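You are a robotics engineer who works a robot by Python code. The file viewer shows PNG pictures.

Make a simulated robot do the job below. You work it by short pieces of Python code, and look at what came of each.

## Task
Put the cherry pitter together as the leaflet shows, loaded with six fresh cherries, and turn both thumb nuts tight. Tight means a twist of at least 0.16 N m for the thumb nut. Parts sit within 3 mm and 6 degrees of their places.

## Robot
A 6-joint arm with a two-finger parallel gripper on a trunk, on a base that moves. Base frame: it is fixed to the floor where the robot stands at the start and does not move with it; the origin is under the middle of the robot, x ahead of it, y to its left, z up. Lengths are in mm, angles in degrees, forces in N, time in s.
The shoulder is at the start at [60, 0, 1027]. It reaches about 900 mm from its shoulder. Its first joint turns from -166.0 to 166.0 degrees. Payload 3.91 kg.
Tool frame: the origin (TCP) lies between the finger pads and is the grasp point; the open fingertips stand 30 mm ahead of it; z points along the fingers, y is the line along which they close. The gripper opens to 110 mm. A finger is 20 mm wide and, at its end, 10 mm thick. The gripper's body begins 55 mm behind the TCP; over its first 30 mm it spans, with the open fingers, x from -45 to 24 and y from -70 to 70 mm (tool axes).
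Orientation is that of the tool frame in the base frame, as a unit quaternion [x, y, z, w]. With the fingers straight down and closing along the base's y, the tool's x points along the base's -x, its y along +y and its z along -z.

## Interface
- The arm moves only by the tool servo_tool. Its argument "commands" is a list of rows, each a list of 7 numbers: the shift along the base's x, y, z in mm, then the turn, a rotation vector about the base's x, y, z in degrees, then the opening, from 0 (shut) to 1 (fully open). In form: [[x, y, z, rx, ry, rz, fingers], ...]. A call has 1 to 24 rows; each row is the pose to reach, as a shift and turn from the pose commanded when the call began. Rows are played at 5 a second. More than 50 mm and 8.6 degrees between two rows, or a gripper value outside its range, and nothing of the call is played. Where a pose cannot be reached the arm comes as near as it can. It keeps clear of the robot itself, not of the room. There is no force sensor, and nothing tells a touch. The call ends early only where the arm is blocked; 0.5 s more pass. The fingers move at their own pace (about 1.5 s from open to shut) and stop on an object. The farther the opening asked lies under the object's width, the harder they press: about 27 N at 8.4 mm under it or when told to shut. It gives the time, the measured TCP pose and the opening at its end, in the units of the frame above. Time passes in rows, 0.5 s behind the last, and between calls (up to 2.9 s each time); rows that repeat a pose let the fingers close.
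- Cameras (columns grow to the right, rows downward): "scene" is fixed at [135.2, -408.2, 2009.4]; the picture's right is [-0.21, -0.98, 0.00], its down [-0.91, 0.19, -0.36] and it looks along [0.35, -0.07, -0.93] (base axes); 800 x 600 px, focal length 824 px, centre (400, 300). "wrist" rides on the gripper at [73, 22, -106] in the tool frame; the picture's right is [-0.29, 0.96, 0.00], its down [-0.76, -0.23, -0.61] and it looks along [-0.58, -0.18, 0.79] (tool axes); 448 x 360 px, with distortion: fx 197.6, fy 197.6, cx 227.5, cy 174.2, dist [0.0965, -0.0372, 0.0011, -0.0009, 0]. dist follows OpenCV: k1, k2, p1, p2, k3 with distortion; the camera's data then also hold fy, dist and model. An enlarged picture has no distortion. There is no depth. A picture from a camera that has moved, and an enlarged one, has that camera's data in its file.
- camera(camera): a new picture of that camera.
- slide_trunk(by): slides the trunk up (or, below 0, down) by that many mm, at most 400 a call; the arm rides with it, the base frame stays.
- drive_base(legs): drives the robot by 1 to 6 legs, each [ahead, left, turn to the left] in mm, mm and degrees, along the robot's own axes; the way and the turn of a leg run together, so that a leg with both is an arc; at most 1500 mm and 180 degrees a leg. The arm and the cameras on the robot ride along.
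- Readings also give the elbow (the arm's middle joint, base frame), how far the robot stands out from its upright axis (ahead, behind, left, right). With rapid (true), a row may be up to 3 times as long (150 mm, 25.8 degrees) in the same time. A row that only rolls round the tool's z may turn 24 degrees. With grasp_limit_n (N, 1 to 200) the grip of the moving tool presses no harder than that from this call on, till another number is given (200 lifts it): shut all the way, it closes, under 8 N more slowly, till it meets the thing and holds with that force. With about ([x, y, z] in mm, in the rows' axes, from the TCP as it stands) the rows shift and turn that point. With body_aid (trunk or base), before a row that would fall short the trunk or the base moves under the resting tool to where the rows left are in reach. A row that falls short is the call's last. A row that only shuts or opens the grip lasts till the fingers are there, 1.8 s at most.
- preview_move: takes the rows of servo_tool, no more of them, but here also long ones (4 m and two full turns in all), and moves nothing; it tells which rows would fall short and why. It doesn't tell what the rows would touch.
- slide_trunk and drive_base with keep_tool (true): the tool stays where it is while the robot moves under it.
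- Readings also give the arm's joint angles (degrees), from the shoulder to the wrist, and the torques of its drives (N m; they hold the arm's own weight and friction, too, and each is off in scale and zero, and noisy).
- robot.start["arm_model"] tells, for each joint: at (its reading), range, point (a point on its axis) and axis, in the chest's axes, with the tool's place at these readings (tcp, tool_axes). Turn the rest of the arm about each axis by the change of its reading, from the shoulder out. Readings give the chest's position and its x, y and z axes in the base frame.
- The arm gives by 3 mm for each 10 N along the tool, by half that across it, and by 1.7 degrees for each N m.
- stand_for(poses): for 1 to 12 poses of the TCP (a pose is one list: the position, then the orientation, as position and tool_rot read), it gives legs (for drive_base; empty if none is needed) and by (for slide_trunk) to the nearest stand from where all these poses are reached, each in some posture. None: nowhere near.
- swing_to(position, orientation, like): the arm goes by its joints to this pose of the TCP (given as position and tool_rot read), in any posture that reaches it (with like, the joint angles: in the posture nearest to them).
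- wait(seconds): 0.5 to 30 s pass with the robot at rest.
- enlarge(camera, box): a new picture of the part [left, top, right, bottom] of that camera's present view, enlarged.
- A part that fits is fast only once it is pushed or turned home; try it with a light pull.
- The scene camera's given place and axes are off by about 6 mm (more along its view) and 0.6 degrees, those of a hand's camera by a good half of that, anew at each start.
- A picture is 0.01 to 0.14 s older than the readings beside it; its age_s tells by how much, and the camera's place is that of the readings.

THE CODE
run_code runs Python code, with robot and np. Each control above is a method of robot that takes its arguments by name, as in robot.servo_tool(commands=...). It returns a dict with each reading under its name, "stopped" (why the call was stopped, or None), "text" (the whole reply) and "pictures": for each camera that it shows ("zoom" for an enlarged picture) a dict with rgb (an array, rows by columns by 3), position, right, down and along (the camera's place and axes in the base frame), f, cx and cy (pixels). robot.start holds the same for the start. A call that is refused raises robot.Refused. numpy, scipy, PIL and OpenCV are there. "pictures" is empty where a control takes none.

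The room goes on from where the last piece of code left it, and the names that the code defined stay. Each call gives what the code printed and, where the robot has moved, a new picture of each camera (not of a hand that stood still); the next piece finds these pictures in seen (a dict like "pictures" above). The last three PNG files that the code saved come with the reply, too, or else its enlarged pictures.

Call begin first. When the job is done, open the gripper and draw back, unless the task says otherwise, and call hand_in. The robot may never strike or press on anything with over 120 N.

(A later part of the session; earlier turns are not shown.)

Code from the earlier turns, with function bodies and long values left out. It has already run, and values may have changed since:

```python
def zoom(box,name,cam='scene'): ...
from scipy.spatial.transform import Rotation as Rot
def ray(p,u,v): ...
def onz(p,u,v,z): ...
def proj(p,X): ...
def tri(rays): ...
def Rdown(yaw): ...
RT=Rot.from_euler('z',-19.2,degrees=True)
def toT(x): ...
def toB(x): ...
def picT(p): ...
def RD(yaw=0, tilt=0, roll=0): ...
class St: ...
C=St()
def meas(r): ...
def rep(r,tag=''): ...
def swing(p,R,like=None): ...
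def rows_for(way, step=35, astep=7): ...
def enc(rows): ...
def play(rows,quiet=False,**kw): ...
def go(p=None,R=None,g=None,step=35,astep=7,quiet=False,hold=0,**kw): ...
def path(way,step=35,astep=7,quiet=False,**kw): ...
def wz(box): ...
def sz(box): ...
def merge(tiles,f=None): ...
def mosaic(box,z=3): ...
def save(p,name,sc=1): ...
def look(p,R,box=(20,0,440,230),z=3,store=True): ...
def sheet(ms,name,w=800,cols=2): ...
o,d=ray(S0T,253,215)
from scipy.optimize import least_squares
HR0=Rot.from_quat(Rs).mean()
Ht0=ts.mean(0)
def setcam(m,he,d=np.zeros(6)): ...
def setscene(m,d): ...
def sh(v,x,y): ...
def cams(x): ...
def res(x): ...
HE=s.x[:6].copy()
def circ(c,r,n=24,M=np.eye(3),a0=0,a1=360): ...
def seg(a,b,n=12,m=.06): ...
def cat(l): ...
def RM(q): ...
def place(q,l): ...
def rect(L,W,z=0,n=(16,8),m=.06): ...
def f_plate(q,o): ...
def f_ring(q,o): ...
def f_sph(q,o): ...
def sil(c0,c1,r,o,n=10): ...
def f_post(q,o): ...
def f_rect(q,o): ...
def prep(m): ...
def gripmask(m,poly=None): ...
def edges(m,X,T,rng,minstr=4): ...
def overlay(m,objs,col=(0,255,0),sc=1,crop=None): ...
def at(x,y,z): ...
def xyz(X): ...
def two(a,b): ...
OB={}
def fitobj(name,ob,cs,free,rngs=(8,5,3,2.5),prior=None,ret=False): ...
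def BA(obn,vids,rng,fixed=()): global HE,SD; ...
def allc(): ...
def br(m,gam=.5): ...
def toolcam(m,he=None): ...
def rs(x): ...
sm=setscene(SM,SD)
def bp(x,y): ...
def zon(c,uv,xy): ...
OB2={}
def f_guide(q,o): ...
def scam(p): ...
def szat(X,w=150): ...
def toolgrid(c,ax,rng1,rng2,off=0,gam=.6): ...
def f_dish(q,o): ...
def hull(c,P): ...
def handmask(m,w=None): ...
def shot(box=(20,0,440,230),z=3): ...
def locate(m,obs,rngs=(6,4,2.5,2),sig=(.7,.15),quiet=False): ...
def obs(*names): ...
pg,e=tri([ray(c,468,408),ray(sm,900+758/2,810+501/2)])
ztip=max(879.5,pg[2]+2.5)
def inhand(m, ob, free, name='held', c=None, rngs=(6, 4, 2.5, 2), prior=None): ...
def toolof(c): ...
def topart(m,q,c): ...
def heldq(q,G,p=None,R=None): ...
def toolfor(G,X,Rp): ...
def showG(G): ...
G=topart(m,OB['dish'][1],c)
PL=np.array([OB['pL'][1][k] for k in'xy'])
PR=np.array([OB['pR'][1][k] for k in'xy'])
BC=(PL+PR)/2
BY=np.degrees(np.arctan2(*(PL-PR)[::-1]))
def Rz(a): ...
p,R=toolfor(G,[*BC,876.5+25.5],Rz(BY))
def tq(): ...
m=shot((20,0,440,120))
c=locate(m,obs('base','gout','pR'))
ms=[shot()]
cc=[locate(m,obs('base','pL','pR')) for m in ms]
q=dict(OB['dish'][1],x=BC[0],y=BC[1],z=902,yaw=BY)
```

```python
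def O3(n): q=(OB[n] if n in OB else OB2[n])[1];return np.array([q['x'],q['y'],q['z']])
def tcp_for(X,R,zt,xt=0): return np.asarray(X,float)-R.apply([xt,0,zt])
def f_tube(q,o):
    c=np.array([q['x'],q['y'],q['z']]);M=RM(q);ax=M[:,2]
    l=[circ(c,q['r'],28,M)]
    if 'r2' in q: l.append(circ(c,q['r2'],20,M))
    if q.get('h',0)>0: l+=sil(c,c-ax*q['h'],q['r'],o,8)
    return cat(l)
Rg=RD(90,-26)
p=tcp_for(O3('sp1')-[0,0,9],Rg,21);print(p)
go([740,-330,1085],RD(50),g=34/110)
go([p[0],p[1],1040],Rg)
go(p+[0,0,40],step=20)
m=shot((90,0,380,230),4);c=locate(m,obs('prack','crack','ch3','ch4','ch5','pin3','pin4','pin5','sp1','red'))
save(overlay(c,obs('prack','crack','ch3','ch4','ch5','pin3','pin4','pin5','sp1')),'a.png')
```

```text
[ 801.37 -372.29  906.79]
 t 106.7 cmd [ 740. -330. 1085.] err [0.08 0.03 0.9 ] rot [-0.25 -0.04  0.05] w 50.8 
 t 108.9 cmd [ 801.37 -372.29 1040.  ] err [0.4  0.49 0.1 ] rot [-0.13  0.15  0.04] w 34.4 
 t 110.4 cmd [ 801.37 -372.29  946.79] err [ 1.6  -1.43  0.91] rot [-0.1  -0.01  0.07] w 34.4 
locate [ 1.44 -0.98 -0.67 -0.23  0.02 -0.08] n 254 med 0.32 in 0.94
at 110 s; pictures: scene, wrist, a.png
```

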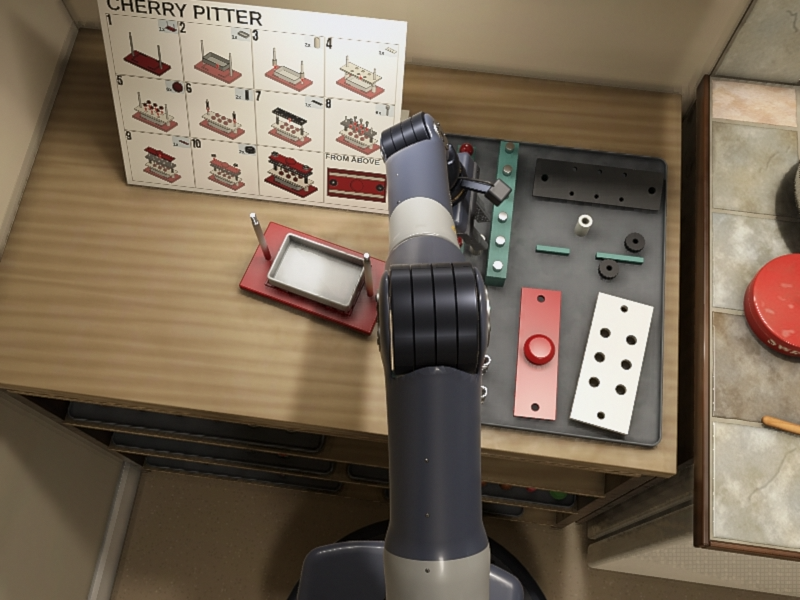

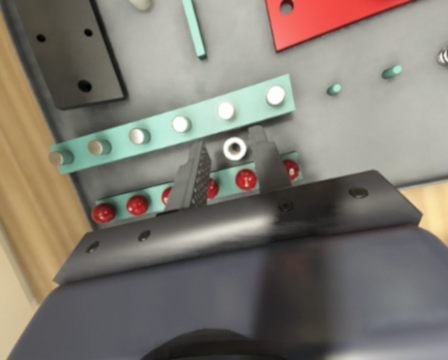

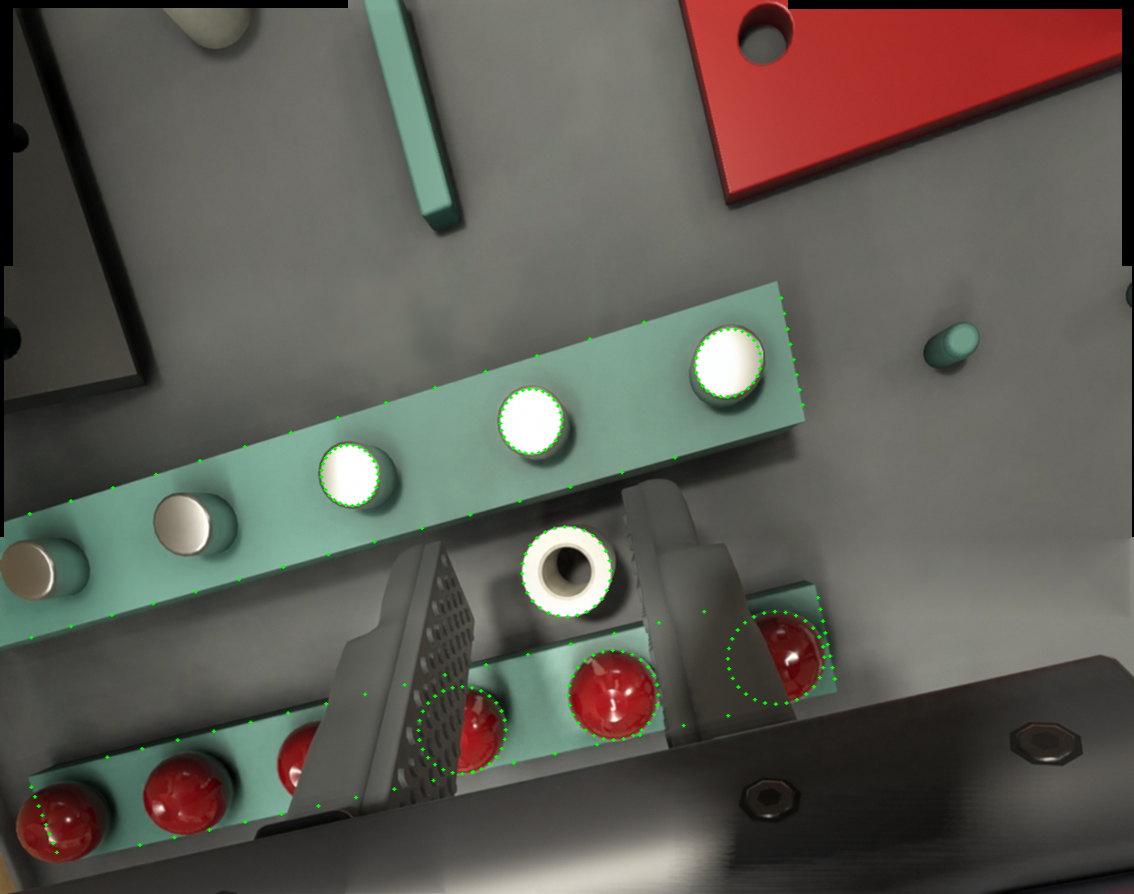

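```python
def settle(pt,R,ob,box=(130,40,330,210),z=4,tol=.4,n=3,step=10,off=None,zt=0):
    # command the tool so that its camera-measured pose is pt
    off=np.zeros(3) if off is None else np.array(off,float)
    for k in range(n):
        go(pt-off,R,step=step,quiet=True)
        m=shot(box,z);c=locate(m,ob,quiet=True);pa,Ra=toolof(c);e=pa+Ra.apply([0,0,zt])-pt-R.apply([0,0,zt])
        print('settle',k,'err',e,'rot',m['dv'][3:],'reading',C.mp-pt)
        if np.linalg.norm(e[:2])<tol and abs(e[2])<2*tol: break
        if k<n-1: off=off+e
    C.off=off
    return m,c
env=obs('prack','crack','ch3','ch4','ch5','pin3','pin4','pin5','sp1')
m,c=settle(p,Rg,env,off=[1.2,-.8,0],zt=21)
go(g=0,grasp_limit_n=12,hold=1)
m=shot((130,40,330,210),4);c=locate(m,env[:-1])
q=dict(OB['sp1'][1],rx=0,ry=0,yaw=0,r2=5.75,h=0)
fitobj('top',(f_tube,q),[c],['x','y','z','r2'],rngs=(5,3,2))
save(overlay(c,env+[(f_tube,q),(f_tube,dict(q,z=q['z']-33,r=5.7))],sc=1.5),'a.png')
```

```text
settle 0 err [-0.12  0.82 -1.18] rot [-0.08  0.02 -0.14] reading [-0.45  0.51 -1.69]
settle 1 err [-0.68  0.29 -0.18] rot [-0.07  0.01 -0.12] reading [-0.91 -0.61  0.21]
settle 2 err [ 0.46 -0.45  0.22] rot [-0.07  0.01 -0.1 ] reading [-0.53 -0.79  0.41]
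 t 114.5 cmd [ 800.97 -372.6   908.14] err [ 0.16 -0.38 -0.74] rot [-0.22  0.21  0.02] w 19.3 
locate [ 1.27 -0.11 -0.59 -0.05  0.1  -0.12] n 135 med 0.56 in 0.79
top {'x': 801.89, 'y': -380.78, 'z': 896.54, 'r': 10.1, 'rx': 0.0, 'ry': 0.0, 'yaw': 0.0, 'r2': 5.66, 'h': 0.0} n 33 med 0.12 in 1.0
at 115 s; pictures: scene, wrist, a.png
```

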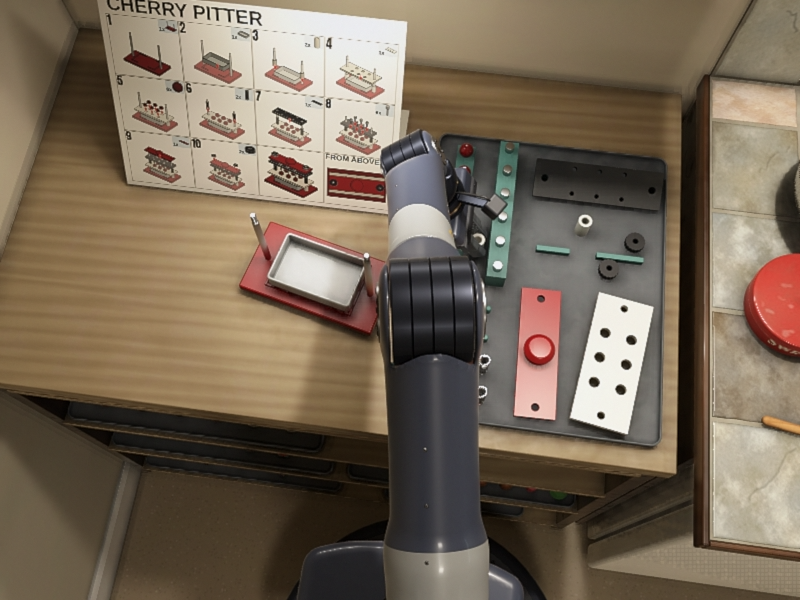

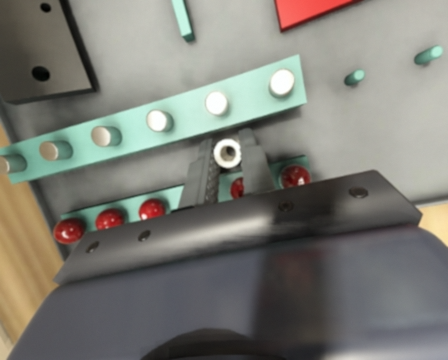

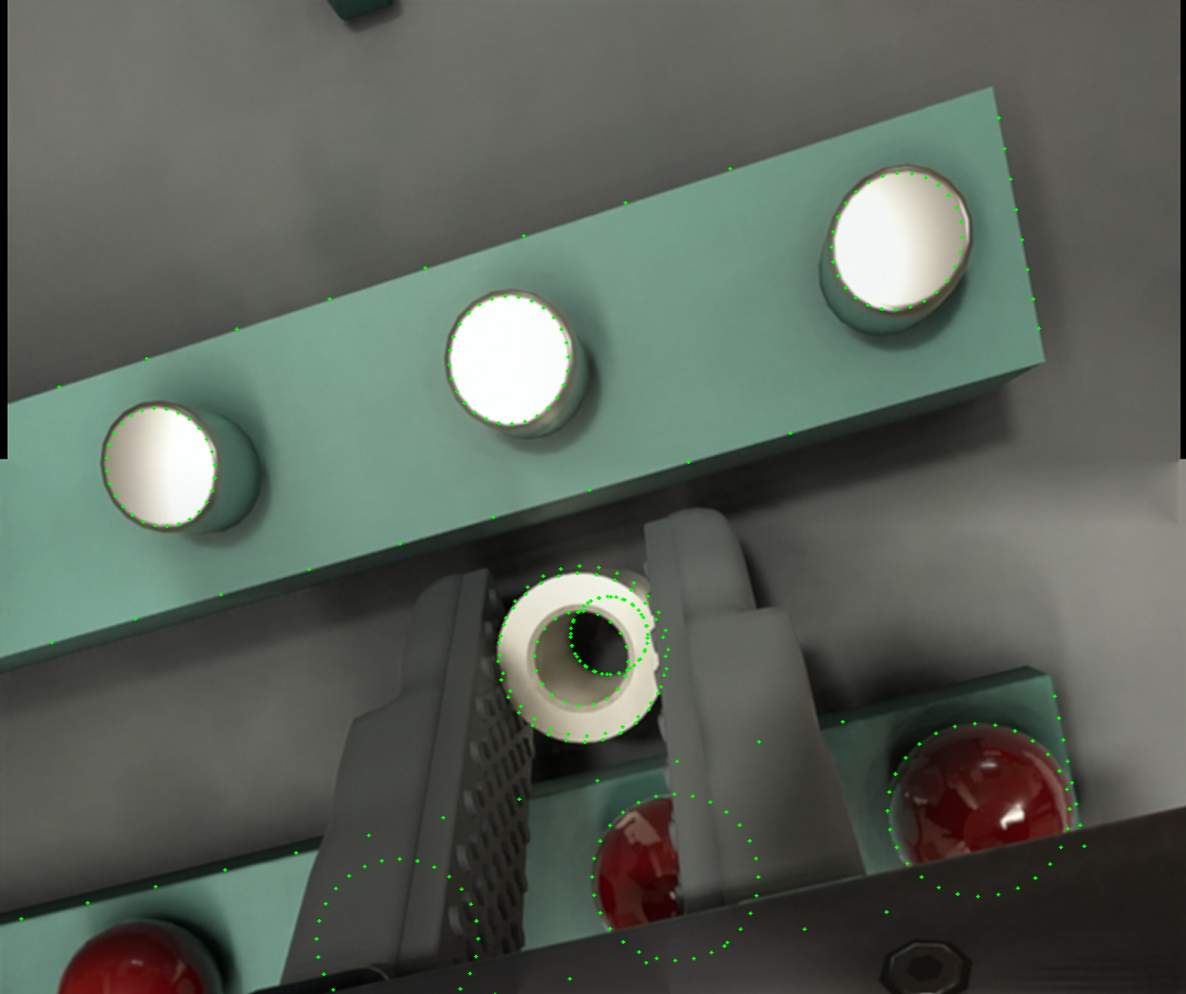

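```python
def f_sp(q,o):
    c=np.array([q['x'],q['y'],q['z']]);M=RM(q);ax=M[:,2]
    l=[circ(c,q['r'],36,M),circ(c-ax*.8,q['r2'],24,M)]
    l.append(circ(c-ax*(q['h']-.8),q['r2'],14,M,q['a0']-50,q['a0']+50))
    return cat(l)
G=topart(m,q,c);showG(G)
go(C.p+[0,0,20],step=5)
go([801,-372,1090],step=25)
qs=dict(q,h=33,a0=0)
p,R=toolfor(G,[*PL,1015+33+8],Rz(BY-90));print(p)
go([p[0],p[1],1090],R,step=30)
go(p,R,step=12)
m=shot((90,0,380,230),4);c=locate(m,obs('base','dish','pR'))
q=heldq(qs,G,*toolof(c))
d=c['position']-[q['x'],q['y'],q['z']];q['a0']=qs['a0']=np.degrees(np.arctan2(-d[1],-d[0]))-q['yaw']
save(overlay(c,obs('base','dish','pL')+[(f_sp,q)]),'a.png')
m2=shot((195,120,265,180),6);m2['bad'][:]=False;c2=setcam(m2,HE,m['dv']);save(overlay(c2,obs('pL')+[(f_sp,q)],sc=2),'b.png')
```

```text
in hand [ 2.41  0.31 13.45] [ 26.05  -0.14 -89.93]
 t 115.8 cmd [ 800.97 -372.6   928.14] err [-0.87  0.42 -1.04] rot [-0.24 -0.21  0.02] w 19.2 
 t 117.7 cmd [ 801. -372. 1090.] err [-1.31 -0.21  0.7 ] rot [-0.24 -0.21  0.02] w 19.2 
[ 743.84  -65.85 1067.02]
!! t 120.3 cmd [ 743.84  -65.85 1090.  ] err [  2.97 -17.38  -1.1 ] rot [-0.16 -0.06  1.01] w 19.2 
t: 120.3
position: [677.9, -324.2, 1088.9]
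tool_rot: [-0.473, 0.851, -0.11, -0.198]
width: 19.2
joint angles: [-36.5, 63.5, 0.0, 20.0, -18.7, 115.6, -46.4]
joint torques: [0.24, -22.98, 0.81, -6.76, -0.33, 0.3, -0.11]
elbow: [400.3, -347.5, 1265.5]
out of reach, approached as far as the arm can: row 11 (row 11: joint 5 at its end (1 is at the shoulder); short by 18.0 mm and 1.0 degrees)
joints allow a turn about the tool's z of: [210.0, -120.0]
trunk travel left (down, up): [-517.0, 73.0]
robot x, y, heading: [48.9, -417.2, -20.0]
stands out: [640.0, 296.0, 452.0, 296.0]
chest position: [47.6, -417.6, 1076.7]
chest axes: [[0.9423, -0.3348, -0.001], [0.3348, 0.9423, -0.0013], [0.0014, 0.0009, 1.0]]
Traceback (most recent call last):
  File "code27", line 12, in <module>
    go([p[0],p[1],1090],R,step=30)
    ~~^^^^^^^^^^^^^^^^^^^^^^^^^^^^
  File "code11", line 31, in go
    return play(rows,quiet,**kw)
  File "code11", line 26, in play
    rep(r,'!!');print(r['text']);raise RuntimeError('stopped')
                                 ^^^^^^^^^^^^^^^^^^^^^^^^^^^^^
RuntimeError: stopped
at 120 s; pictures: scene, wrist
```

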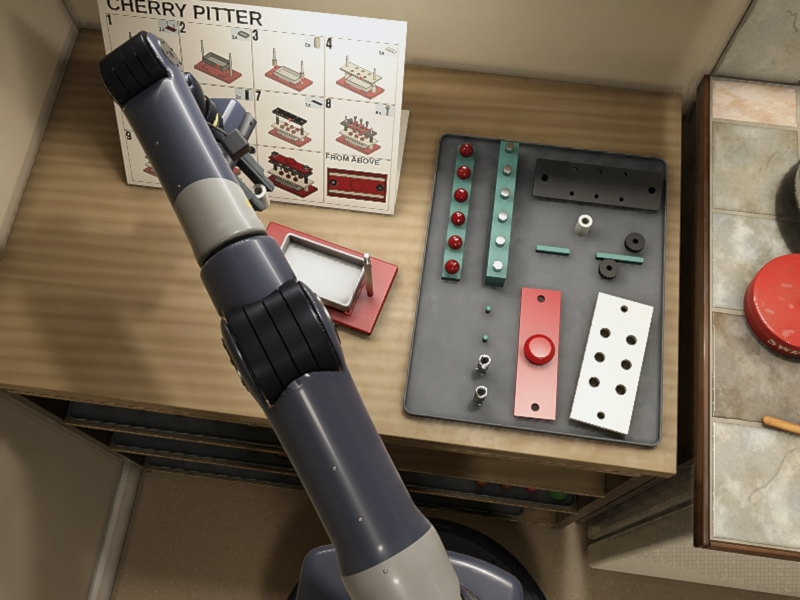

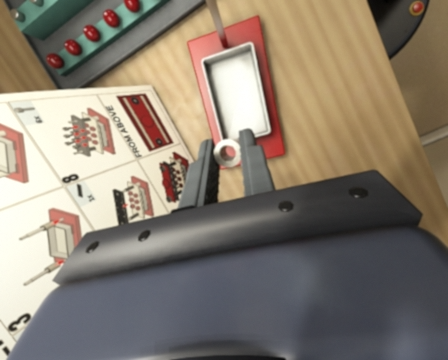

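```python
swing([735,-130,1090],C.R,like=C.r['joint angles']);print(C.r['joint angles'])
def preview(way,step=60,astep=20):
    rows=rows_for(way,step,astep)
    if len(rows)>24: rows=[rows[int(round(i))] for i in np.linspace(0,len(rows)-1,24)]
    r=robot.preview_move(commands=enc(rows));return r
p,R=toolfor(G,[*PL,1015+33+8],Rz(BY-90-180));print(p)
Rmid=toolfor(G,[*PL,1015+33+8],Rz(BY-90-90))[1]
r=preview([([680,-130,1090],Rmid,None),([p[0],p[1],1090],R,None),(p,R,None),(p-[0,0,146],R,None)]);print(r)
```

```text
t 121.3 cmd [ 735. -130. 1090.] err [-0.43 -0.48 -0.2 ] rot [0.13 0.11 0.22] w 19.2 
[-33.4, 54.5, 0.0, 36.9, -18.1, 107.3, -46.0]
[ 739.38  -81.38 1067.02]
{'stopped': None, 'text': 'would fall short: row 10, 11, 12, 13, 14 (row 10: joint 5 at its end (1 is at the shoulder); short by 14.0 mm and 262.0 degrees; another posture of the arm reaches the last pose; with body_aid the robot looks for a place from which the rows are in reach)', 'would fall short': 'row 10, 11, 12, 13, 14 (row 10: joint 5 at its end (1 is at the shoulder); short by 14.0 mm and 262.0 degrees; another posture of the arm reaches the last pose; with body_aid the robot looks for a place from which the rows are in reach)', 'pictures': {}}
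at 121 s; pictures: scene, wrist
```

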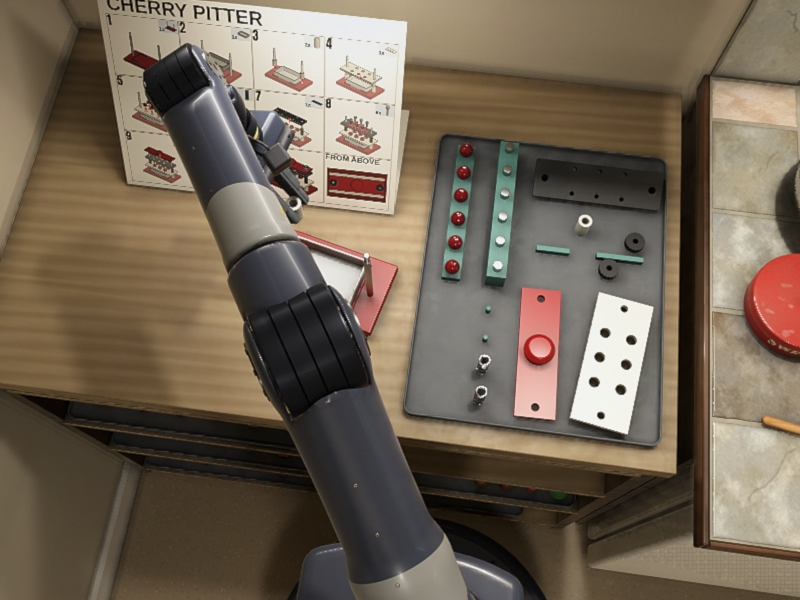

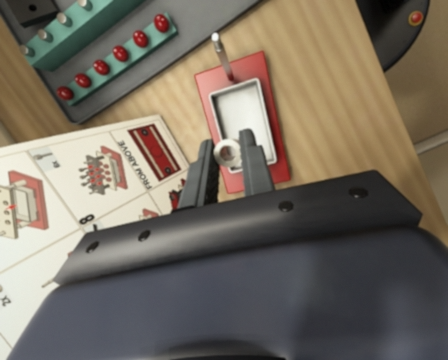

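```python
AM=robot.start['arm_model'];JI=[0,1,3,4,5,6]
Jp=np.array(AM['point'])[JI];Ja=np.array(AM['axis'])[JI];Ja/=np.linalg.norm(Ja,axis=1,keepdims=True);J0=np.array(AM['at'])[JI];JR=np.array(AM['range'])[JI]
TA=Rot.from_matrix(np.array(AM['tool_axes']).T)
def chest():
    r=C.r;return toT(r['chest position']),RT.inv()*Rot.from_matrix(np.array(r['chest axes']).T)
def fk(j,ch=None):
    p=np.array(AM['tcp'],float);R=TA
    for k in range(5,-1,-1):
        Q=Rot.from_rotvec(Ja[k]*np.radians(j[k]-J0[k]));p=Jp[k]+Q.apply(p-Jp[k]);R=Q*R
    cp,cR=ch or chest();return cp+cR.apply(p),cR*R
def ik(p,R,j0=None,ch=None):
    ch=ch or chest();j0=np.array(C.r['joint angles'])[JI] if j0 is None else j0
    def rs(j):
        a,B=fk(j,ch);return np.r_[a-p,200*(B*R.inv()).as_rotvec()]
    s=least_squares(rs,j0,method='lm');return s.x,np.linalg.norm(s.fun)
def check(rows,verbose=False,ch=None):
    j=np.array(C.r['joint angles'])[JI];js=[];bad=False
    for p,R,g in rows:
        j,e=ik(p,R,j,ch);js.append(j)
        if e>.5 or (j<JR[:,0]+1).any() or (j>JR[:,1]-1).any() or j[2]<12: print('UNREACHABLE',p,j,e);bad=True;break
    js=np.array(js)
    if verbose: print('min',js.min(0),'max',js.max(0),'last',js[-1])
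    return not bad
_play=play
def play(rows,quiet=False,chk=True,**kw):
    if chk and not check(rows[::2]+rows[-1:]): raise RuntimeError('unreachable')
    return _play(rows,quiet,**kw)
print(fk(np.array(C.r['joint angles'])[JI])[0],C.mp)
way=[([690,-130,1085],Rmid,None),([p[0],p[1],1085],R,None),(p,R,None),(p-[0,0,146],R,None)]
if check(rows_for(way),True):
    path(way[:2],step=30);go(p,R,step=12)
    m=shot((90,0,380,230),4);c=locate(m,obs('base','dish','pR'))
    q=heldq(qs,G,*toolof(c))
    d=c['position']-[q['x'],q['y'],q['z']];q['a0']=qs['a0']=np.degrees(np.arctan2(d[1],d[0]))-q['yaw']
    save(overlay(c,obs('base','dish','pL')+[(f_sp,q)]),'a.png')
    m2=shot((195,120,265,180),6);m2['bad'][:]=False;c2=setcam(m2,HE,m['dv']);save(overlay(c2,obs('pL')+[(f_sp,q)],sc=2),'b.png')
```

```text
[ 735.07 -131.66 1089.39] [ 734.57 -130.48 1089.8 ]
UNREACHABLE [ 721.15 -130.   1088.46] [-30.84  56.97  32.54  -8.59 115.12 -20.11] 1.2330854846804232e-13
min [-32.99  55.58  32.54 -16.17 110.12 -39.59] max [-30.84  56.97  34.91  -8.59 115.12 -20.11] last [-30.84  56.97  32.54  -8.59 115.12 -20.11]
at 121 s; pictures: none, as the robot has not moved
```

```python
way=[([620,-200,1085],None,None),([620,-200,1085],Rmid,None),([640,-180,1085],R,None),([p[0],p[1],1085],R,None),(p,R,None),(p-[0,0,146],R,None)]
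if check(rows_for(way),True):
    path(way[:4],step=30);go(p,R,step=12)
    m=shot((90,0,380,230),4);c=locate(m,obs('base','dish','pR'))
    q=heldq(qs,G,*toolof(c))
    d=c['position']-[q['x'],q['y'],q['z']];q['a0']=qs['a0']=np.degrees(np.arctan2(d[1],d[0]))-q['yaw']
    save(overlay(c,obs('base','dish','pL')+[(f_sp,q)]),'a.png')
    m2=shot((195,120,265,180),6);m2['bad'][:]=False;c2=setcam(m2,HE,m['dv']);save(overlay(c2,obs('pL')+[(f_sp,q)],sc=2),'b.png')
```

```text
min [-34.13  19.87  48.48 -17.78  41.78 -43.9 ] max [-14.68  51.44  93.3   31.4  102.45 118.83] last [-24.27  51.44  74.48  31.4   41.78 106.11]
 t 129.4 cmd [ 739.38  -81.38 1085.  ] err [ 0.52 -0.55 -0.4 ] rot [-0.2  -0.19  0.2 ] w 19.2 
 t 130.1 cmd [ 739.38  -81.38 1067.02] err [ 0.24 -1.28  0.08] rot [-0.03 -0.16  0.11] w 19.2 
locate [ 0.63 -0.66 -0.31 -0.1  -0.12  0.01] n 40 med 0.32 in 0.8
at 130 s; pictures: scene, wrist, a.png, b.png
```

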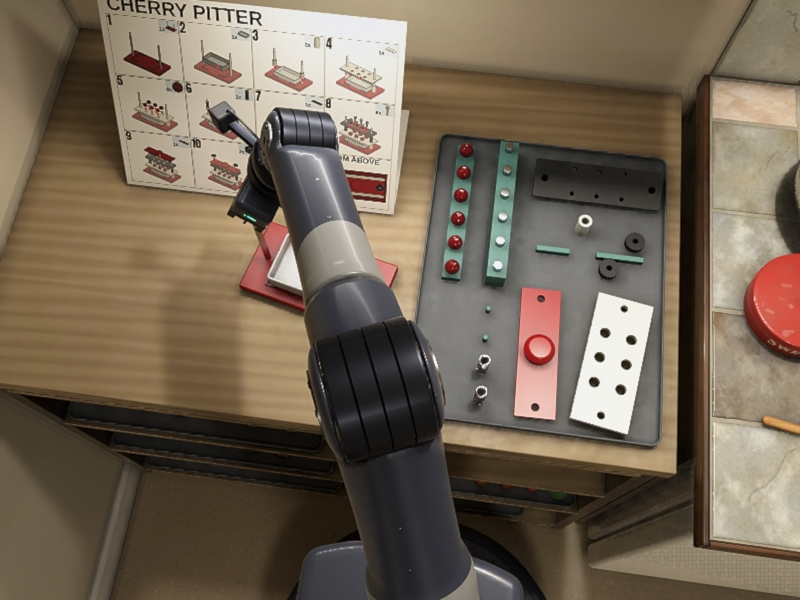

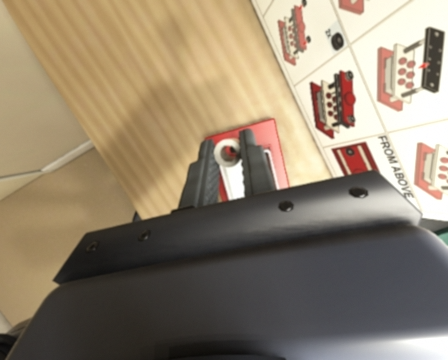

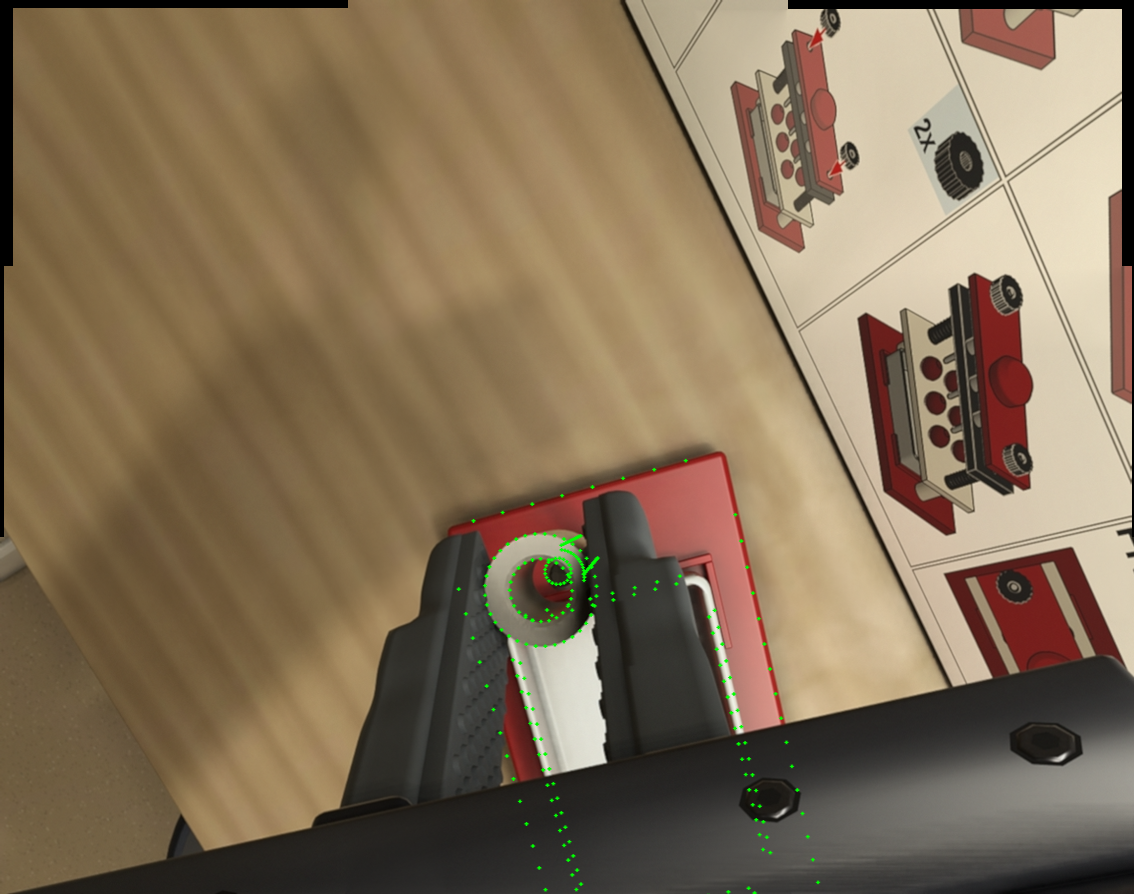

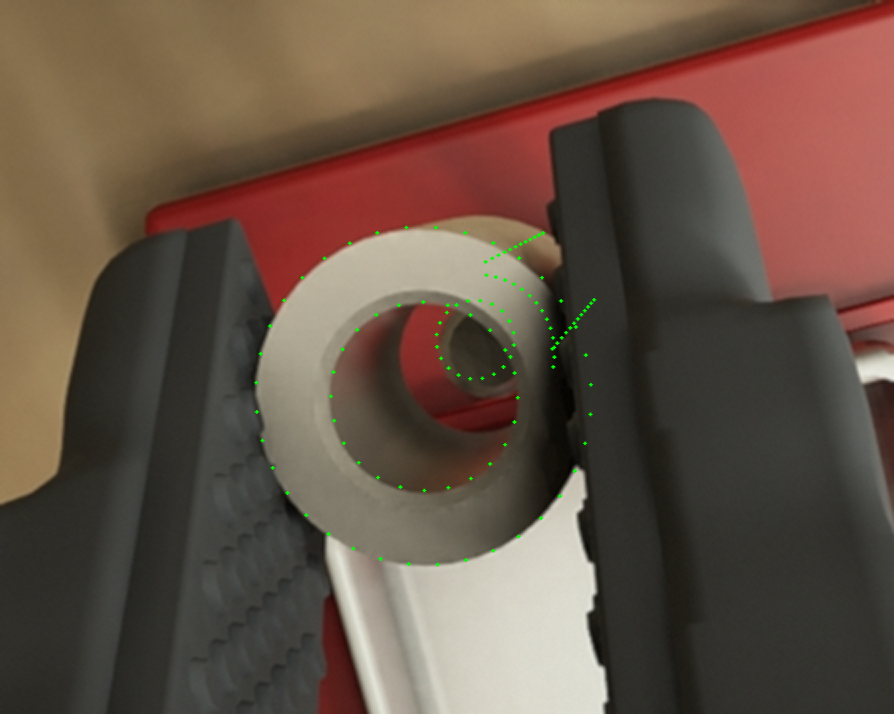

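```python
qs['a0']+=180
def peek(box=(190,115,265,175)): return wz(box)['rgb']
ims=[]
p0=p.copy()
for dz in(8,14,22,32,45,70):
    go(p0-[0,0,dz],step=4);tq();ims.append(peek())
    if abs(C.mp[2]-C.p[2])>2.5: break
sheet(ims,'a.png',w=448,cols=3)
```

```text
t 131.0 cmd [ 739.38  -81.38 1059.02] err [ 1.69 -0.57 -0.32] rot [-0.03 -0.2   0.26] w 19.2 
   tq [0.26, -17.5, 0.81, -6.45, 0.46, -0.38, -0.1]
 t 131.7 cmd [ 739.38  -81.38 1053.02] err [ 0.04 -0.4  -0.82] rot [-0.03 -0.16  0.11] w 19.2 
   tq [0.12, -17.22, 0.7, -6.72, 0.39, -0.3, -0.08]
 t 132.6 cmd [ 739.38  -81.38 1045.02] err [-0.65 -0.53 -0.42] rot [-0.1  -0.25  0.09] w 19.2 
   tq [0.3, -18.2, 0.86, -6.7, 0.48, -0.36, -0.14]
 t 133.4 cmd [ 739.38  -81.38 1035.02] err [ 0.25  0.84 -0.42] rot [-0.1  -0.28  0.24] w 19.2 
   tq [0.27, -17.73, 0.75, -6.8, 0.47, -0.25, -0.08]
 t 134.6 cmd [ 739.38  -81.38 1022.02] err [-0.56 -0.5  -1.32] rot [ 0.05 -0.08  0.13] w 19.2 
   tq [0.11, -17.73, 1.05, -6.44, 0.36, -0.33, -0.11]
 t 136.5 cmd [739.38 -81.38 997.02] err [ 0.66  0.56 -1.02] rot [ 0.05 -0.08  0.13] w 19.2 
   tq [0.13, -17.94, 1.0, -6.48, 0.28, -0.15, -0.02]
at 136 s; pictures: scene, wrist, a.png
```

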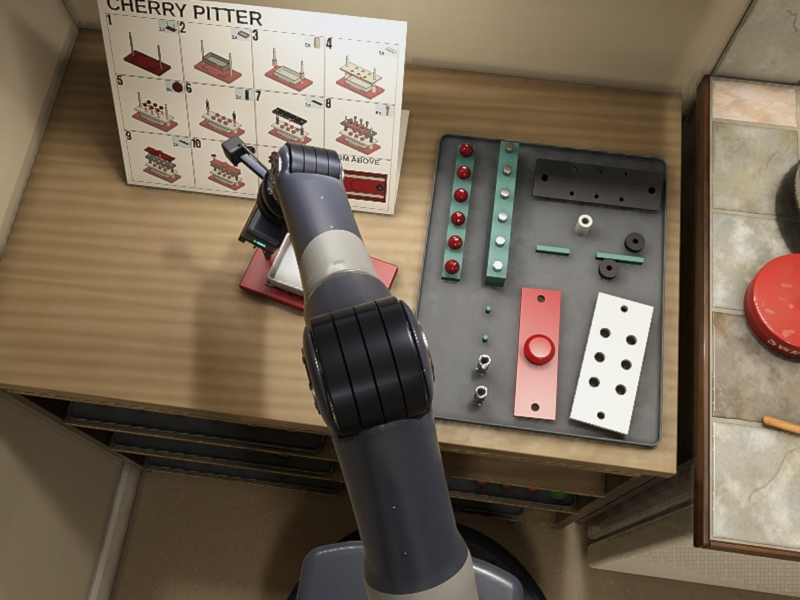

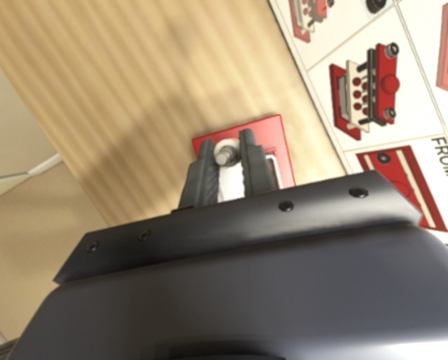

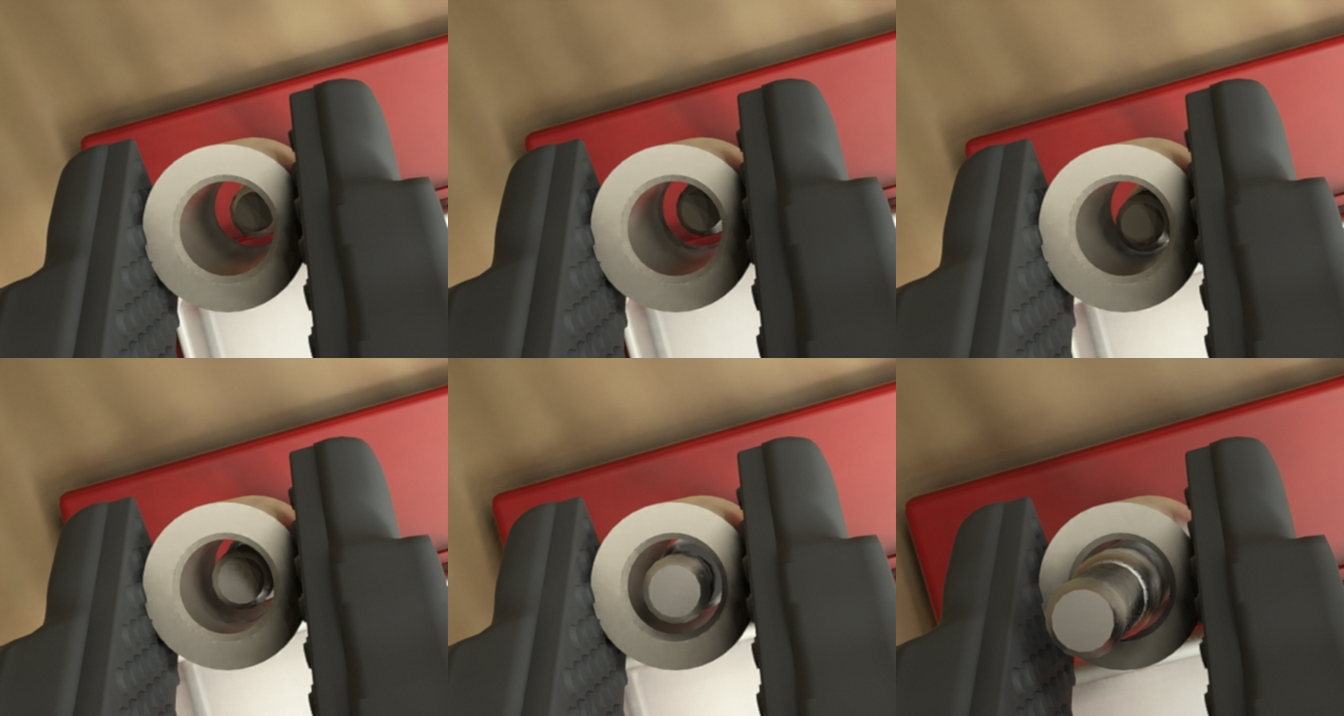

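```python
ims=[]
for dz in(100,125,140,145.5):
    go(p0-[0,0,dz],step=6);tq();ims.append(robot.camera(camera='wrist')['pictures']['wrist']['rgb'])
    assert abs(C.mp[2]-C.p[2])<3
go(g=32/110,hold=1)
go([C.p[0],C.p[1],1085],step=15)
ims.append(peek((160,90,300,200)))
sheet(ims,'a.png',w=448,cols=3)
Rg=RD(-90,-26)
p=tcp_for(O3('sp2')-[0,0,9],Rg,21,1.5);print(p)
way=[([760,-400,1085],Rg,None),([p[0],p[1],1000],Rg,None),(p+[0,0,35],Rg,None),(p,Rg,None)]
print(check(rows_for(way),True))
```

```text
t 137.7 cmd [739.38 -81.38 967.02] err [ 0.88 -1.91 -0.32] rot [ 0.05 -0.12  0.28] w 19.2 
   tq [0.2, -18.28, 1.16, -5.79, 0.45, -0.31, -0.11]
 t 139.1 cmd [739.38 -81.38 942.02] err [0.   0.01 0.38] rot [ 0.05 -0.12  0.28] w 19.2 
   tq [0.48, -18.27, 0.88, -5.67, 0.38, -0.31, -0.13]
 t 140.0 cmd [739.38 -81.38 927.02] err [ 0.31  0.65 -0.02] rot [ 0.05 -0.08  0.13] w 19.2 
   tq [0.21, -19.5, 0.88, -5.56, 0.39, -0.3, -0.11]
 t 140.5 cmd [739.38 -81.38 921.52] err [ 0.58 -0.42  0.48] rot [ 0.05 -0.12  0.28] w 19.2 
   tq [0.16, -19.42, 0.91, -5.46, 0.38, -0.26, -0.07]
 t 141.3 cmd [739.38 -81.38 921.52] err [ 0.55 -0.65  0.48] rot [-0.03 -0.16  0.11] w 31.9 
 t 143.9 cmd [ 739.38  -81.38 1085.  ] err [1.84 0.23 0.9 ] rot [-0.03 -0.16  0.11] w 31.9 
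[ 853.44 -547.8   906.52]
min [-20.59  35.13  23.33  23.84  62.5   63.72] max [ 22.63  75.36  70.94  27.16  97.17 113.43] last [22.62 75.36 27.91 23.86 87.69 63.72]
True
at 144 s; pictures: scene, wrist, a.png
```

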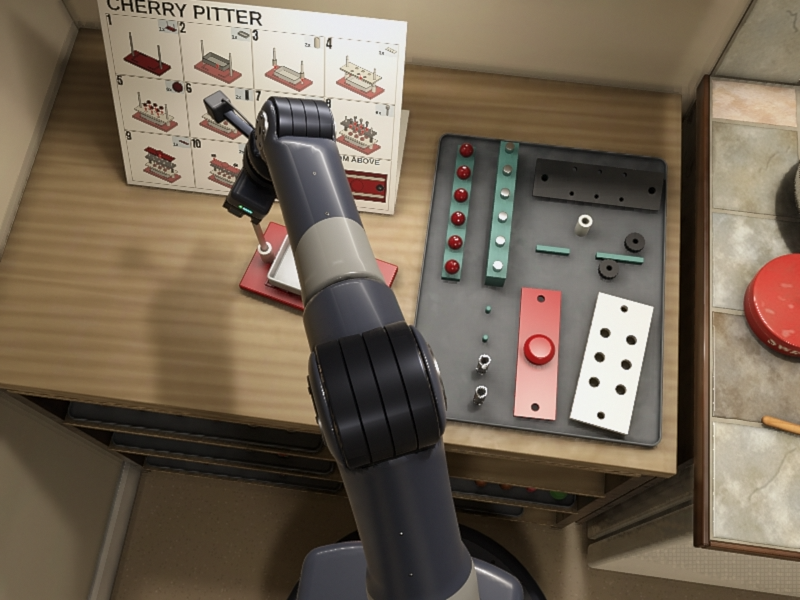

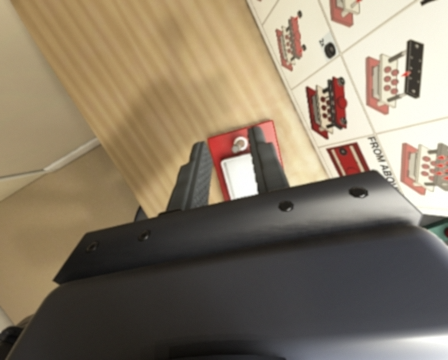

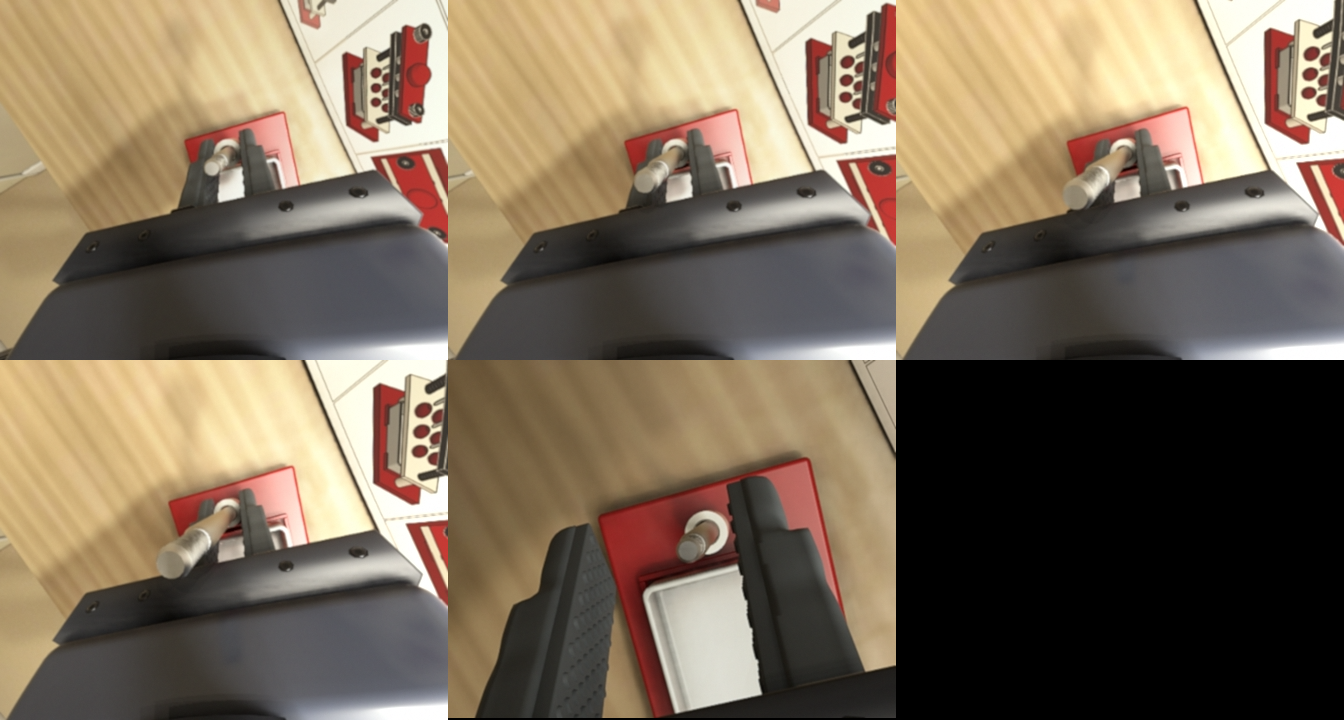

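```python
go(g=35/110)
path(way[:2]);go(p+[0,0,35],step=20)
env=obs('prack','black','red','pin1','pin2','pin3','pin4','sp2','n1','n2')
m=shot((90,0,380,230),3);c=locate(m,env)
m,c=settle(p,Rg,env,box=(90,0,380,210),z=3,off=m['dv'][:3],zt=21,n=2)
go(g=0,grasp_limit_n=12,hold=1)
m=shot((90,0,380,210),4);c=locate(m,obs('prack','black','red','pin1','pin2','pin3','pin4'))
q=dict(OB['sp2'][1],rx=0,ry=0,yaw=0,r2=5.66,h=33)
d=c['position']-O3('sp2');q['a0']=np.degrees(np.arctan2(-d[1],-d[0]))
fitobj('top',(f_sp,q),[c],['x','y','rx','ry'],rngs=(6,3,2),prior=dict(rx=1,ry=1))
G=topart(m,q,c);showG(G);qs=dict(q)
save(overlay(c,env+[(f_sp,q)]),'a.png')
```

```text
t 144.5 cmd [ 739.38  -81.38 1085.  ] err [1.96 0.16 0.9 ] rot [-0.19 -0.01  0.13] w 35.1 
 t 148.9 cmd [ 853.44 -547.8  1000.  ] err [-0.27 -1.69  0.8 ] rot [-0.06  0.02 -0.09] w 35.1 
 t 149.9 cmd [ 853.44 -547.8   941.52] err [ 1.52 -1.06  0.98] rot [ 0.05 -0.06 -0.04] w 35.1 
locate [ 0.06 -1.05  0.99  0.08 -0.19 -0.07] n 176 med 0.18 in 0.98
settle 0 err [ 0.6   1.39 -1.3 ] rot [ 0.02 -0.18 -0.09] reading [ 0.2   0.91 -1.52]
settle 1 err [0.63 0.16 0.97] rot [ 0.02 -0.25 -0.11] reading [-0.87  0.33  1.38]
 t 153.4 cmd [ 852.78 -548.13  906.83] err [1.33 1.73 0.37] rot [-0.    0.25  0.03] w 19.3 
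locate [ 1.35  0.59  0.22  0.08 -0.02 -0.07] n 93 med 0.28 in 0.82
top {'x': 854.4, 'y': -536.97, 'z': 897.3, 'r': 10.05, 'rx': 0.31, 'ry': 0.11, 'yaw': 0.0, 'r2': 5.66, 'h': 33.0, 'a0': -161.94} n 54 med 0.12 in 1.0
in hand [ 5.21  0.26 13.41] [-25.77   0.14  90.01]
at 153 s; pictures: scene, wrist, a.png
```

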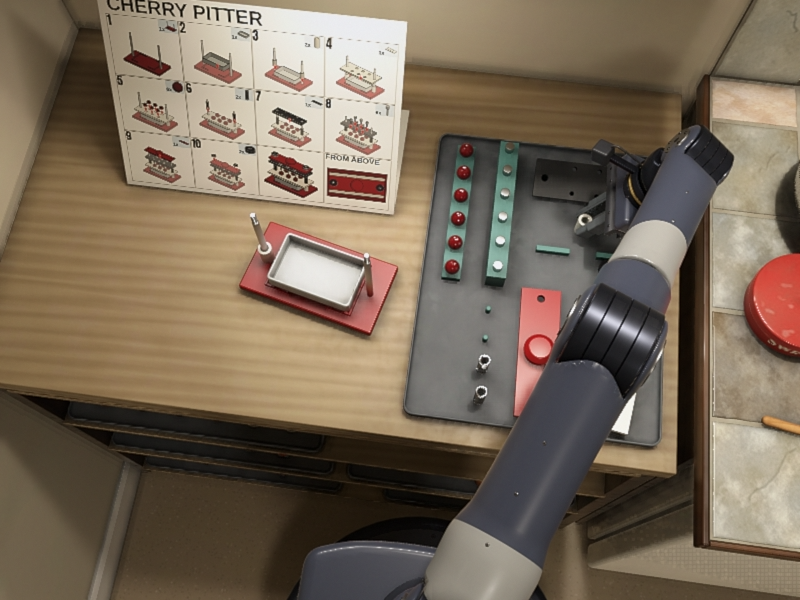

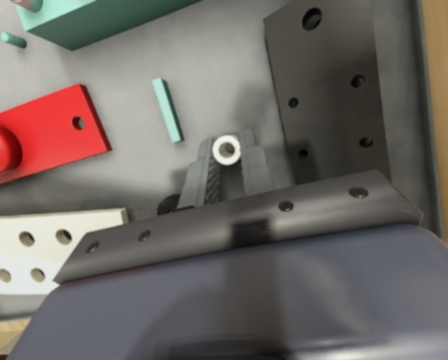

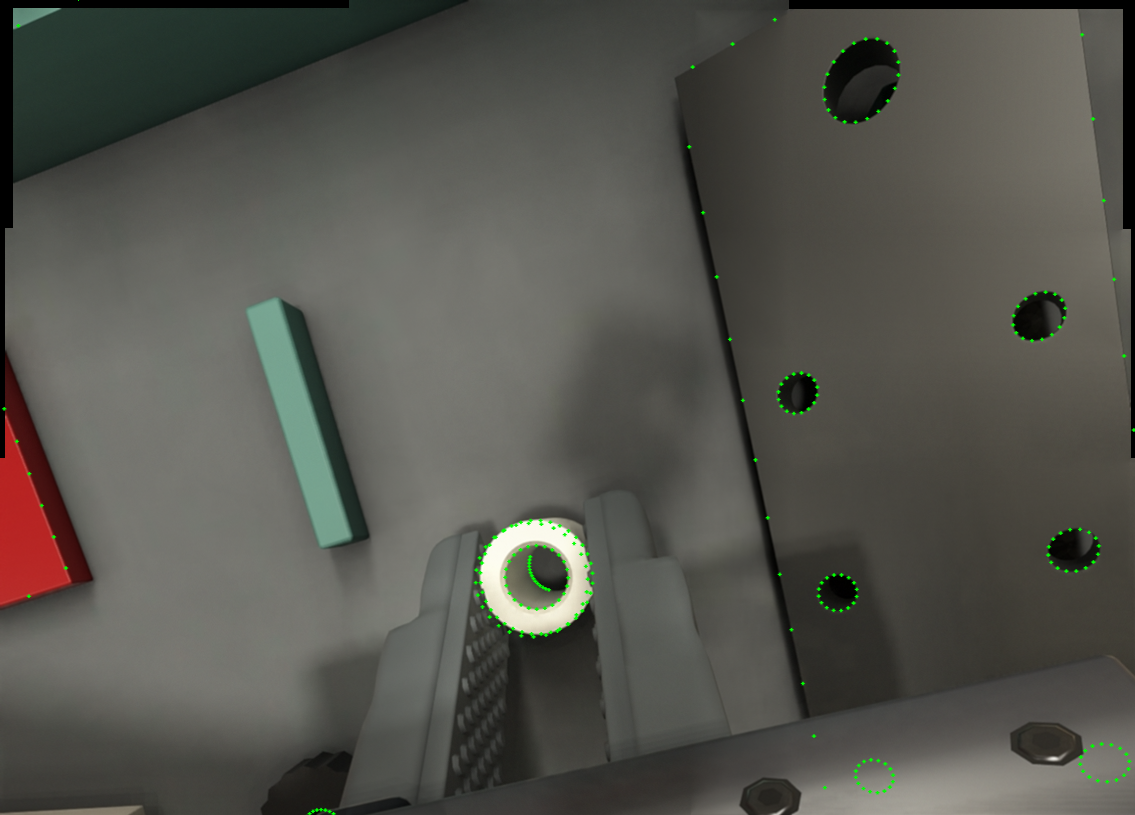

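```python
go(C.p+[0,0,20],step=5)
p,R=toolfor(G,[*PR,1015+33+8],Rz(BY-90));print(p)
path([([830,-530,1020],None,None),([760,-400,1085],R,None),([p[0],p[1],1085],R,None)],step=30);go(p,R,step=12)
def sp_align():
    m=shot((90,0,380,230),4);c=locate(m,obs('base','dish','pL'))
    q=heldq(qs,G,*toolof(c))
    m2=shot((195,120,265,180),6);m2['bad'][:]=False;c2=setcam(m2,HE,m['dv'])
    save(overlay(c2,obs('pR')+[(f_sp,q)],sc=2),'b.png');print(q)
    return c2,q
c2,q=sp_align()
```

```text
t 154.7 cmd [ 852.78 -548.13  926.83] err [0.39 0.45 0.87] rot [0.09 0.18 0.02] w 19.3 
[ 700.37 -243.33 1065.81]
 t 158.8 cmd [ 700.37 -243.33 1085.  ] err [-0.94  0.01  1.5 ] rot [-0.02  0.16  0.22] w 19.3 
 t 159.7 cmd [ 700.37 -243.33 1065.81] err [ 1.08 -0.34 -0.41] rot [-0.02  0.16  0.22] w 19.3 
locate [-0.19  0.53 -0.13  0.05 -0.02 -0.05] n 118 med 0.21 in 0.8
{'x': np.float64(702.9470865154178), 'y': np.float64(-232.63665095067807), 'z': np.float64(1055.8828188967634), 'r': np.float64(10.05092116443057), 'rx': np.float64(0.0520961406663147), 'ry': np.float64(-0.010576467178801882), 'yaw': np.float64(-13.616389156145186), 'r2': 5.66, 'h': 33, 'a0': np.float64(-161.93751693421544)}
at 160 s; pictures: scene, wrist, b.png
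```

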